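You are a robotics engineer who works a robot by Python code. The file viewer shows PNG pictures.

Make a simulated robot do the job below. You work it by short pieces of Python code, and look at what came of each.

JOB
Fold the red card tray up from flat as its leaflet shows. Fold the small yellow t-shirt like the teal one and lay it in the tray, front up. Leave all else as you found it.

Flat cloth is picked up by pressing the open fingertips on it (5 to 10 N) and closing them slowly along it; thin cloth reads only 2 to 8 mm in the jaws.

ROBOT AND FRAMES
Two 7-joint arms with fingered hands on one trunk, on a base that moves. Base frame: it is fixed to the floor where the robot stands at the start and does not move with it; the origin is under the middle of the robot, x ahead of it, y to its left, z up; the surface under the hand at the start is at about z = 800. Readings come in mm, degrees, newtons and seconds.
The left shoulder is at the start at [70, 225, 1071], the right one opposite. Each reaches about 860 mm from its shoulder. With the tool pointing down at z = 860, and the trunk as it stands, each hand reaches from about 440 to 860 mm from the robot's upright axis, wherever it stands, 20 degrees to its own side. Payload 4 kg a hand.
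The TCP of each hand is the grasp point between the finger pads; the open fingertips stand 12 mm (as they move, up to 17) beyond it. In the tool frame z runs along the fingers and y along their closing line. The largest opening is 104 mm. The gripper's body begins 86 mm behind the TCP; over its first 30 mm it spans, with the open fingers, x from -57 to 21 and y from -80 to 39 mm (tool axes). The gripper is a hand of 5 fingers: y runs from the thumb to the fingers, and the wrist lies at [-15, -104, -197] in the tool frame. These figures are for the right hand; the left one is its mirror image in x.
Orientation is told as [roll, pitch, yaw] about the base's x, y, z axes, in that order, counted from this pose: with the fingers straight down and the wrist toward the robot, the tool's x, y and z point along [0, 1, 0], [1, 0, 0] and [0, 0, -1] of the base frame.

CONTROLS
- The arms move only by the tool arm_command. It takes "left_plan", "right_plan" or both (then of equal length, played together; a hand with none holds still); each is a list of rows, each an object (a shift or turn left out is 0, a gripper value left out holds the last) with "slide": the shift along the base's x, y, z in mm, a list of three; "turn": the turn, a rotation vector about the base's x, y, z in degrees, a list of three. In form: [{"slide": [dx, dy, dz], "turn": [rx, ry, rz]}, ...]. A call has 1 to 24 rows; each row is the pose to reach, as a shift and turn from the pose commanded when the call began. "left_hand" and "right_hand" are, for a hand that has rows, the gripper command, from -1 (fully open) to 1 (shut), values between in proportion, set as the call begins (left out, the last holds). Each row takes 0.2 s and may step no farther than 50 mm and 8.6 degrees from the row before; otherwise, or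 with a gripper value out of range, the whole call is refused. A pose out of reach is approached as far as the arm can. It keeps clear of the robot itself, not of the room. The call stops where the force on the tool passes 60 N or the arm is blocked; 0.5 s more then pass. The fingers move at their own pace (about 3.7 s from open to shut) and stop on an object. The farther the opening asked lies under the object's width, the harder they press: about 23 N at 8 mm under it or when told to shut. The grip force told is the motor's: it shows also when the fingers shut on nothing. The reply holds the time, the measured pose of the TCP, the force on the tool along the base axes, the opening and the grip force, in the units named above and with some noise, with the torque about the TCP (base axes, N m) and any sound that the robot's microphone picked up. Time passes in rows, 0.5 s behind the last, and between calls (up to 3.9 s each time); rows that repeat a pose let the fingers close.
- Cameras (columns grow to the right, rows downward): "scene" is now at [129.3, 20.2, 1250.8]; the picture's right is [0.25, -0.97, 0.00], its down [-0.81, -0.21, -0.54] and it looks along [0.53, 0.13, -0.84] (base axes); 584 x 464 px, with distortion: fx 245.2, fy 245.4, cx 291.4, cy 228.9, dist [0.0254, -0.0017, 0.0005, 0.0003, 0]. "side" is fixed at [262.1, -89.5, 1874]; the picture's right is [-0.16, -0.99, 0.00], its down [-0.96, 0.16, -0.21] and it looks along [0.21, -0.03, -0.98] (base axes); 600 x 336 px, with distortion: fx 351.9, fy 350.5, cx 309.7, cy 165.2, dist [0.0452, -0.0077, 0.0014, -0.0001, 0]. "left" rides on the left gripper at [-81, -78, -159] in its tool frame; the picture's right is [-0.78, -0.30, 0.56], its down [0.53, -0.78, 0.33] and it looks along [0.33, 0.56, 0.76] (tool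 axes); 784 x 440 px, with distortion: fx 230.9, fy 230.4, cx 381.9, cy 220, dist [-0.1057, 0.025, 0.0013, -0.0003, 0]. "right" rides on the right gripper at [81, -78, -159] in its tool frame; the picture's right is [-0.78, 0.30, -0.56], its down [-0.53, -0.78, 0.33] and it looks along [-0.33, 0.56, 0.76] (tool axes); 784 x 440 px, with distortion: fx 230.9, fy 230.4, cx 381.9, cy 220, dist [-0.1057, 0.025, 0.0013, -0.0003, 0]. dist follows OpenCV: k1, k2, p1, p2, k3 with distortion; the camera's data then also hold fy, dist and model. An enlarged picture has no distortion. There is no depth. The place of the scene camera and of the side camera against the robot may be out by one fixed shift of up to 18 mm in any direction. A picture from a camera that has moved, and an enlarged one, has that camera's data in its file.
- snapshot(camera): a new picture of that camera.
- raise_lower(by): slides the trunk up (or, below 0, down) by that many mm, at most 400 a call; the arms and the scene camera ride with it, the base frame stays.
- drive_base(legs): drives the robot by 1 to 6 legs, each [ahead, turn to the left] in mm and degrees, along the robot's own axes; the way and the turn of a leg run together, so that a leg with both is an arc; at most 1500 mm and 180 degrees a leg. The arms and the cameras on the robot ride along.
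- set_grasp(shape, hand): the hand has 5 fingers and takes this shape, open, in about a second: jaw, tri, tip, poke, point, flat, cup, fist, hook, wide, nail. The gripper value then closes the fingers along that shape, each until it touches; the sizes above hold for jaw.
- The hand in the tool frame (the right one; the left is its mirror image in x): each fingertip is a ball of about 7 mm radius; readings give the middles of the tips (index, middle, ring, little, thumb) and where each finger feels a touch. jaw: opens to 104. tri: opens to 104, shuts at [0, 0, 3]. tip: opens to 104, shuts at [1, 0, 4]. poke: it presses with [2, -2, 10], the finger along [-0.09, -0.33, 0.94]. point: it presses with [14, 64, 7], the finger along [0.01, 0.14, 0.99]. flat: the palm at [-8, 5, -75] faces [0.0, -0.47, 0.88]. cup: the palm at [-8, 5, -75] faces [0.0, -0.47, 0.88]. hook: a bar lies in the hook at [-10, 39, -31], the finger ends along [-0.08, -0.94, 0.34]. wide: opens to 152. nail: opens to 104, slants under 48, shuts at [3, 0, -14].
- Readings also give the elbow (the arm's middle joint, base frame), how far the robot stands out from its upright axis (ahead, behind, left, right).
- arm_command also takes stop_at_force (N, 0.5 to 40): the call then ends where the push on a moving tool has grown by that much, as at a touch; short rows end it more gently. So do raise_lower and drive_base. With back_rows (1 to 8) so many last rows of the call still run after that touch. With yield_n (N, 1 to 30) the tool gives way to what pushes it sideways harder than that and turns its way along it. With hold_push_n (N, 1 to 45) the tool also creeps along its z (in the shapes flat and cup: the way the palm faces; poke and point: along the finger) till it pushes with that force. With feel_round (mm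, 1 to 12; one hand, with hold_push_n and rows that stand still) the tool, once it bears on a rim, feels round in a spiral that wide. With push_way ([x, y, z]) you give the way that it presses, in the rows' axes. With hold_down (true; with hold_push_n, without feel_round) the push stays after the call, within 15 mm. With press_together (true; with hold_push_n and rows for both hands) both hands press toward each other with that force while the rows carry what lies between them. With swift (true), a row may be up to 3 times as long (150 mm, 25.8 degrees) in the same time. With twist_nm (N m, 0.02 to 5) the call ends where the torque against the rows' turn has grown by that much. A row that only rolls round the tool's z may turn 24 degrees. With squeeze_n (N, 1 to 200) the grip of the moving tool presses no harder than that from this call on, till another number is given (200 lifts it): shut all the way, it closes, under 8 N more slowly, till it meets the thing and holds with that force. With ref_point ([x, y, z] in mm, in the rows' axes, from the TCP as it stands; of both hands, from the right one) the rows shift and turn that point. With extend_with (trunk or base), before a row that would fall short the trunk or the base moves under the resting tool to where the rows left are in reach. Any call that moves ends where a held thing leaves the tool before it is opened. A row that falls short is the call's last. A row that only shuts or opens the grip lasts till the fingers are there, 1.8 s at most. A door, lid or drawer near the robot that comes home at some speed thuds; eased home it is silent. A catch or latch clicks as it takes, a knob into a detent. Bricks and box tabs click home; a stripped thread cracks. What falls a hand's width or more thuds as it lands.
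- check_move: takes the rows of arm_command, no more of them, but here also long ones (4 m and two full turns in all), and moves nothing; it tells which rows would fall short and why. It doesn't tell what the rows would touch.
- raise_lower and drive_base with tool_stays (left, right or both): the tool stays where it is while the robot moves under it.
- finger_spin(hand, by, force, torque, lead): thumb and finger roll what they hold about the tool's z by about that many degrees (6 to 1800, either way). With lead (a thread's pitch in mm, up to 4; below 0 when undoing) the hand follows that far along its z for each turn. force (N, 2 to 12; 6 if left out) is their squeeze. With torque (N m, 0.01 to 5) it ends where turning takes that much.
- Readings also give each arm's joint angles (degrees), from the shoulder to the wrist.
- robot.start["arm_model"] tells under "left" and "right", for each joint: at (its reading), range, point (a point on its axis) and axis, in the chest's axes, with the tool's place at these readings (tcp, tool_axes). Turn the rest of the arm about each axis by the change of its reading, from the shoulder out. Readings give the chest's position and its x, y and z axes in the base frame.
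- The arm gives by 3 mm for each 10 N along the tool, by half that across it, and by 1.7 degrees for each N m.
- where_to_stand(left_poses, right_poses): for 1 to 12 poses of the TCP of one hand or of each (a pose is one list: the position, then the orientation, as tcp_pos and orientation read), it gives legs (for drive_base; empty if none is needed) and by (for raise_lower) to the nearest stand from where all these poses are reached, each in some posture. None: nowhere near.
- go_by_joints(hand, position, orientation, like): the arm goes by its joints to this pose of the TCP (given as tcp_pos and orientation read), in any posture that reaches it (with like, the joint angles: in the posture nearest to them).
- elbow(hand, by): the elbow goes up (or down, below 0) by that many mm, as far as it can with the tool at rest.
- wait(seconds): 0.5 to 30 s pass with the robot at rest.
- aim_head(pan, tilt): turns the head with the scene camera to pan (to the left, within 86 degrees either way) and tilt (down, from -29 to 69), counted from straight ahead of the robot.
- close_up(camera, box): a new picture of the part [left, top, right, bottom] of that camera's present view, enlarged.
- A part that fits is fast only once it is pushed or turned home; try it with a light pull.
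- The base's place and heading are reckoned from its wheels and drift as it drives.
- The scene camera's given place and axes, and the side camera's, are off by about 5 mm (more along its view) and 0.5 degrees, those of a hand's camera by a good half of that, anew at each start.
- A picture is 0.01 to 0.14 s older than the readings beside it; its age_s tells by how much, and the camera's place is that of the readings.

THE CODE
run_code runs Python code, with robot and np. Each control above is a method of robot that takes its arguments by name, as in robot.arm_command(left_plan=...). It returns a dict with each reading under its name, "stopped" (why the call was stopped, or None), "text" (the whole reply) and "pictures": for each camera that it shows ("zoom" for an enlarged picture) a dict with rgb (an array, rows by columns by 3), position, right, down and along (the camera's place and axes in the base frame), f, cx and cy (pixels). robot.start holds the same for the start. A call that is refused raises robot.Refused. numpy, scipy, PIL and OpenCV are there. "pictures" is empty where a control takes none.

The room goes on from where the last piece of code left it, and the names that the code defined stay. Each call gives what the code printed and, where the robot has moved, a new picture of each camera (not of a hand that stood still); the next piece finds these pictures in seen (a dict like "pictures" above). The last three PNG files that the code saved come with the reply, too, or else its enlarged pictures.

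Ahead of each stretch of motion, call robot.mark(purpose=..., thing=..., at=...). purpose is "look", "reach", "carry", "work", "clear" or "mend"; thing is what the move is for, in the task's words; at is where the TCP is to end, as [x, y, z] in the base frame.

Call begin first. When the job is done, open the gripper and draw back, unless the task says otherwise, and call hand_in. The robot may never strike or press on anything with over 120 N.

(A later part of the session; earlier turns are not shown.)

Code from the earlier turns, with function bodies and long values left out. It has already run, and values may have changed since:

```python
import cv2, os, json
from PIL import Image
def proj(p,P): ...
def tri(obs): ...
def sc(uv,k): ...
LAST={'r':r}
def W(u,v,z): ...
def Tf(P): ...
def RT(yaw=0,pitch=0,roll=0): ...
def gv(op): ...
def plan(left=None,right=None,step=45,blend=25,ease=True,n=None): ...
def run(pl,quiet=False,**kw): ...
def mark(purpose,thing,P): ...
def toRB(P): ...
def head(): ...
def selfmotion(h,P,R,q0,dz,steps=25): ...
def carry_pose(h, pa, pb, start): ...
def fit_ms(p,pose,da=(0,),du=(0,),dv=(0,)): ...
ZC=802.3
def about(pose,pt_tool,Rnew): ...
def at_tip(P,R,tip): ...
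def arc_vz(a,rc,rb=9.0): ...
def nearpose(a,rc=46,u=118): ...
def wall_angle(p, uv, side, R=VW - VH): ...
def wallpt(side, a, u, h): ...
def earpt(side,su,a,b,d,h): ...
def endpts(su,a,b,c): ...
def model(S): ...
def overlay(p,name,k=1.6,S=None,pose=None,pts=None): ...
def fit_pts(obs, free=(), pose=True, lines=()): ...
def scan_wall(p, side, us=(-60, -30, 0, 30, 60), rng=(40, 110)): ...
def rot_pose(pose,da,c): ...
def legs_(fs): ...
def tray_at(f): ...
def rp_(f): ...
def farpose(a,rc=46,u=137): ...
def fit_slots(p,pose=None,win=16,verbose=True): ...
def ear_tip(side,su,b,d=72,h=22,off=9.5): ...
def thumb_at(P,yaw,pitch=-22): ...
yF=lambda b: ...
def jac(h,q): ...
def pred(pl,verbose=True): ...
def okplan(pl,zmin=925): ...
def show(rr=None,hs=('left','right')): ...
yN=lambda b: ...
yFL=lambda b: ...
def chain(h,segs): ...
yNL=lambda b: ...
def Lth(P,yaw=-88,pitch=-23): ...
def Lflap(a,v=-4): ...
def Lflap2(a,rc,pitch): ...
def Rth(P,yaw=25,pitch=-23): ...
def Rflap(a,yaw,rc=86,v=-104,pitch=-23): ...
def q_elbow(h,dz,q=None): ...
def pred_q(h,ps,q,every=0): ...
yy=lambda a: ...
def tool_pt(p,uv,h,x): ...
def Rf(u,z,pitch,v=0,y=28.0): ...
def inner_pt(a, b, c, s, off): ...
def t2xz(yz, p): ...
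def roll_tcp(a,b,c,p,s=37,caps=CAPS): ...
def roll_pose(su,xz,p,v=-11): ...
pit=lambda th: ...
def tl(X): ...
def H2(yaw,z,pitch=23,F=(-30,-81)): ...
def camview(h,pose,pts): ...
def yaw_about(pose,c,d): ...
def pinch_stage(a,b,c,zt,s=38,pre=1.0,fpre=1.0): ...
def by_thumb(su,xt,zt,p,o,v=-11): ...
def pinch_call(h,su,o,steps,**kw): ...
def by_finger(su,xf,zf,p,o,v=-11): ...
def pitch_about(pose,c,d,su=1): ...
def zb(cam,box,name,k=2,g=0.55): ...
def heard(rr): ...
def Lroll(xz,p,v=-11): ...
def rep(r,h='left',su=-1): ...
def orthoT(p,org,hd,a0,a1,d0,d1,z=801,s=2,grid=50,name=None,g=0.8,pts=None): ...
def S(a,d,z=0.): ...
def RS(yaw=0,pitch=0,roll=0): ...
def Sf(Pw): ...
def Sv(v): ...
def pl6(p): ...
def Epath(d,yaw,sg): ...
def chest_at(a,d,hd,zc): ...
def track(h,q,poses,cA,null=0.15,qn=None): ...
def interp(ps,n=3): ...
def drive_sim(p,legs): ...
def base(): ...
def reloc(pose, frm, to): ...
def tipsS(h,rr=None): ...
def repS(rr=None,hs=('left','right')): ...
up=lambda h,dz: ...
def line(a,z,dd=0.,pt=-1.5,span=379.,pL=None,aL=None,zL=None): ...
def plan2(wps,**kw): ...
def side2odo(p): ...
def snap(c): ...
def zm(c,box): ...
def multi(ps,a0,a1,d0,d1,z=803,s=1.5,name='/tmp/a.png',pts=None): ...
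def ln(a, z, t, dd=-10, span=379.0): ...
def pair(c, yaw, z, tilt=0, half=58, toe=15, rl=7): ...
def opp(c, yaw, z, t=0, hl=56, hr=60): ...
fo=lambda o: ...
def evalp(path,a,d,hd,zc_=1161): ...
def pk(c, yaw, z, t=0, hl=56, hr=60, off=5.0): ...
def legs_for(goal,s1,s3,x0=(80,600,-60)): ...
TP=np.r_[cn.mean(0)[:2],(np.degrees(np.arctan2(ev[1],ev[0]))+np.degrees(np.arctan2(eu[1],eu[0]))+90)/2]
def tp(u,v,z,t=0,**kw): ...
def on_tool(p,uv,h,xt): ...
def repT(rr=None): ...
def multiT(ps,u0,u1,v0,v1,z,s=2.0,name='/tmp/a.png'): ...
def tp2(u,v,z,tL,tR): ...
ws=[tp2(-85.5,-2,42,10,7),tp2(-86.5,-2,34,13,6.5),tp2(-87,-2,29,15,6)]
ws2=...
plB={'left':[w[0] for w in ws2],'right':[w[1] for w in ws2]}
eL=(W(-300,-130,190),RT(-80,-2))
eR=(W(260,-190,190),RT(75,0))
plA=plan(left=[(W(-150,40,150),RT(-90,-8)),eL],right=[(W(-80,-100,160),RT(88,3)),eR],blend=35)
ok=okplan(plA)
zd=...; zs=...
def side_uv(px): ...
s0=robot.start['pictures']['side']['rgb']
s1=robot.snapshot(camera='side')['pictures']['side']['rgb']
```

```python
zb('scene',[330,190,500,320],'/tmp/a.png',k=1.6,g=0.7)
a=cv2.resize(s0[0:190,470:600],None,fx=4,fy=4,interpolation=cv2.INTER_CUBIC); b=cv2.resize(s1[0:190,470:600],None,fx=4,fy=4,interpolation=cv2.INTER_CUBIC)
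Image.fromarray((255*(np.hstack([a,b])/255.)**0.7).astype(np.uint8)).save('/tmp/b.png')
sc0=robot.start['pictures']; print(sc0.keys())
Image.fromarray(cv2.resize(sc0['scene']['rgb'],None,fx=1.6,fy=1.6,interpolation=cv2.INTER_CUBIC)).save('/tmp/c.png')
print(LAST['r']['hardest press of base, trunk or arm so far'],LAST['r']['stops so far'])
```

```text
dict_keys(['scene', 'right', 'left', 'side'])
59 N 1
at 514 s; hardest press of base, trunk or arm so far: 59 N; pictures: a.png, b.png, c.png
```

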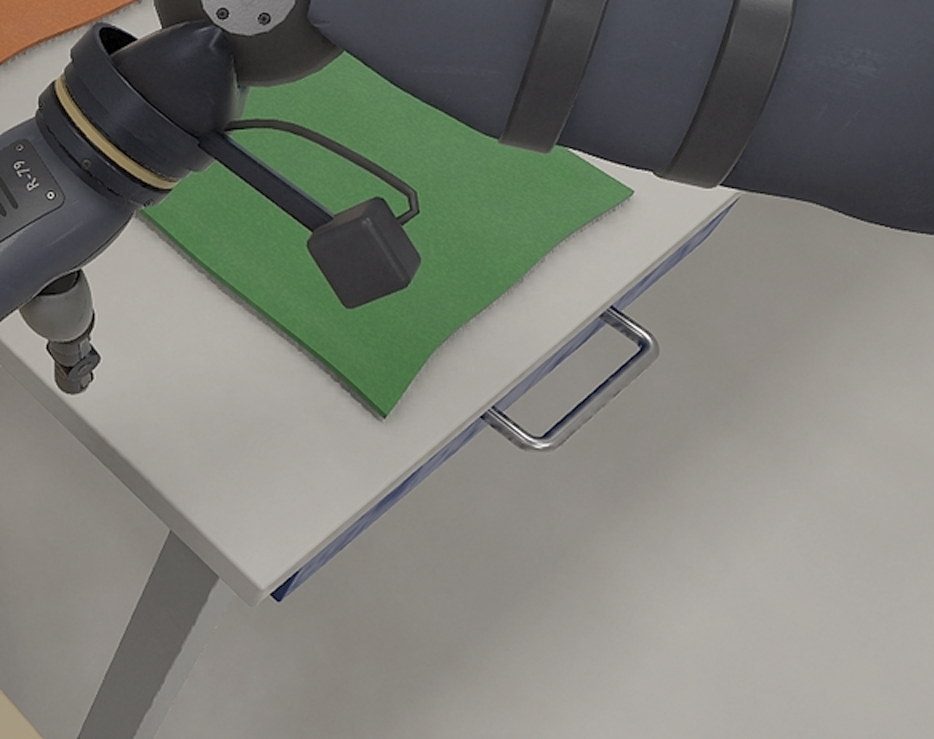

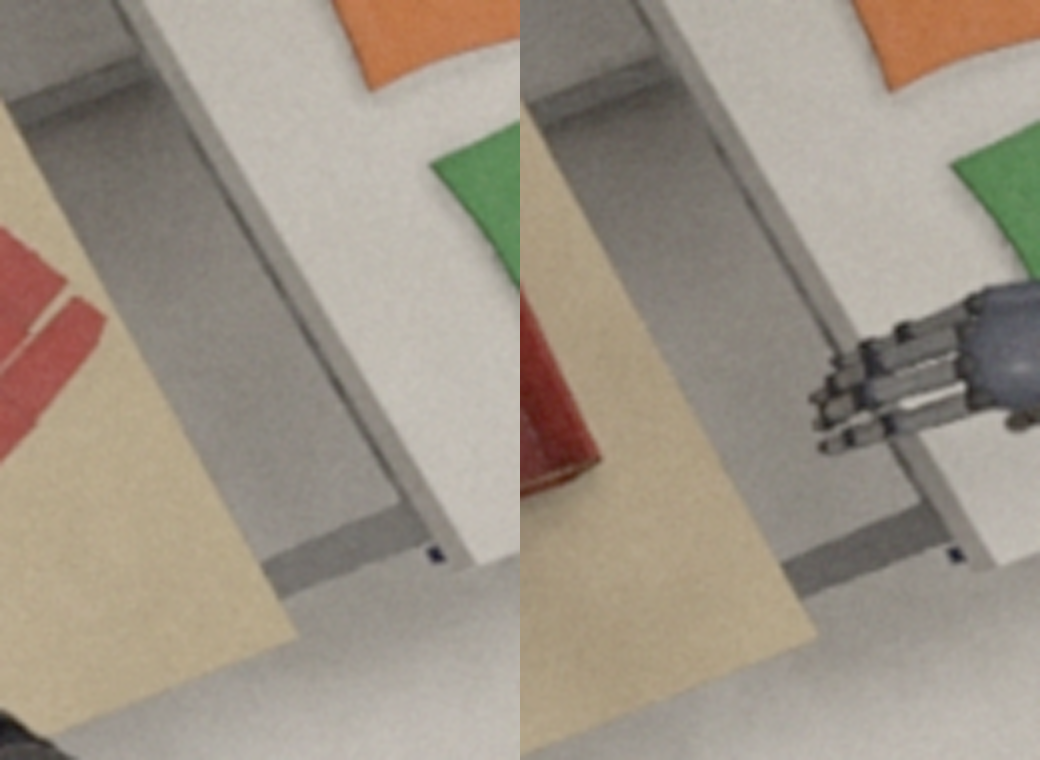

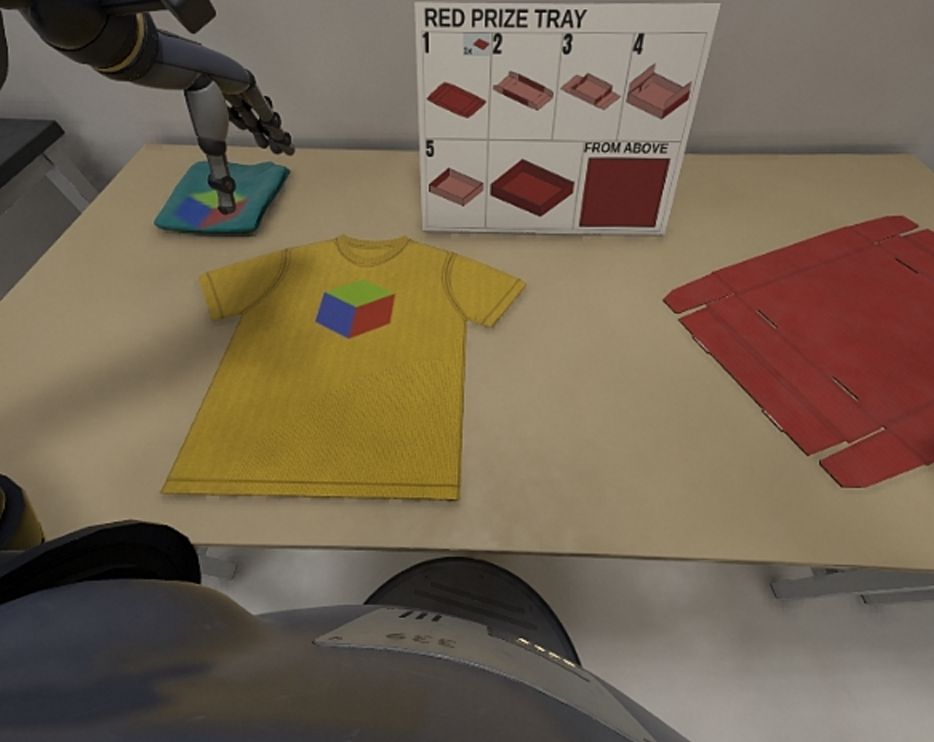

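Request:
hand_in()

```text
Handed in.
```

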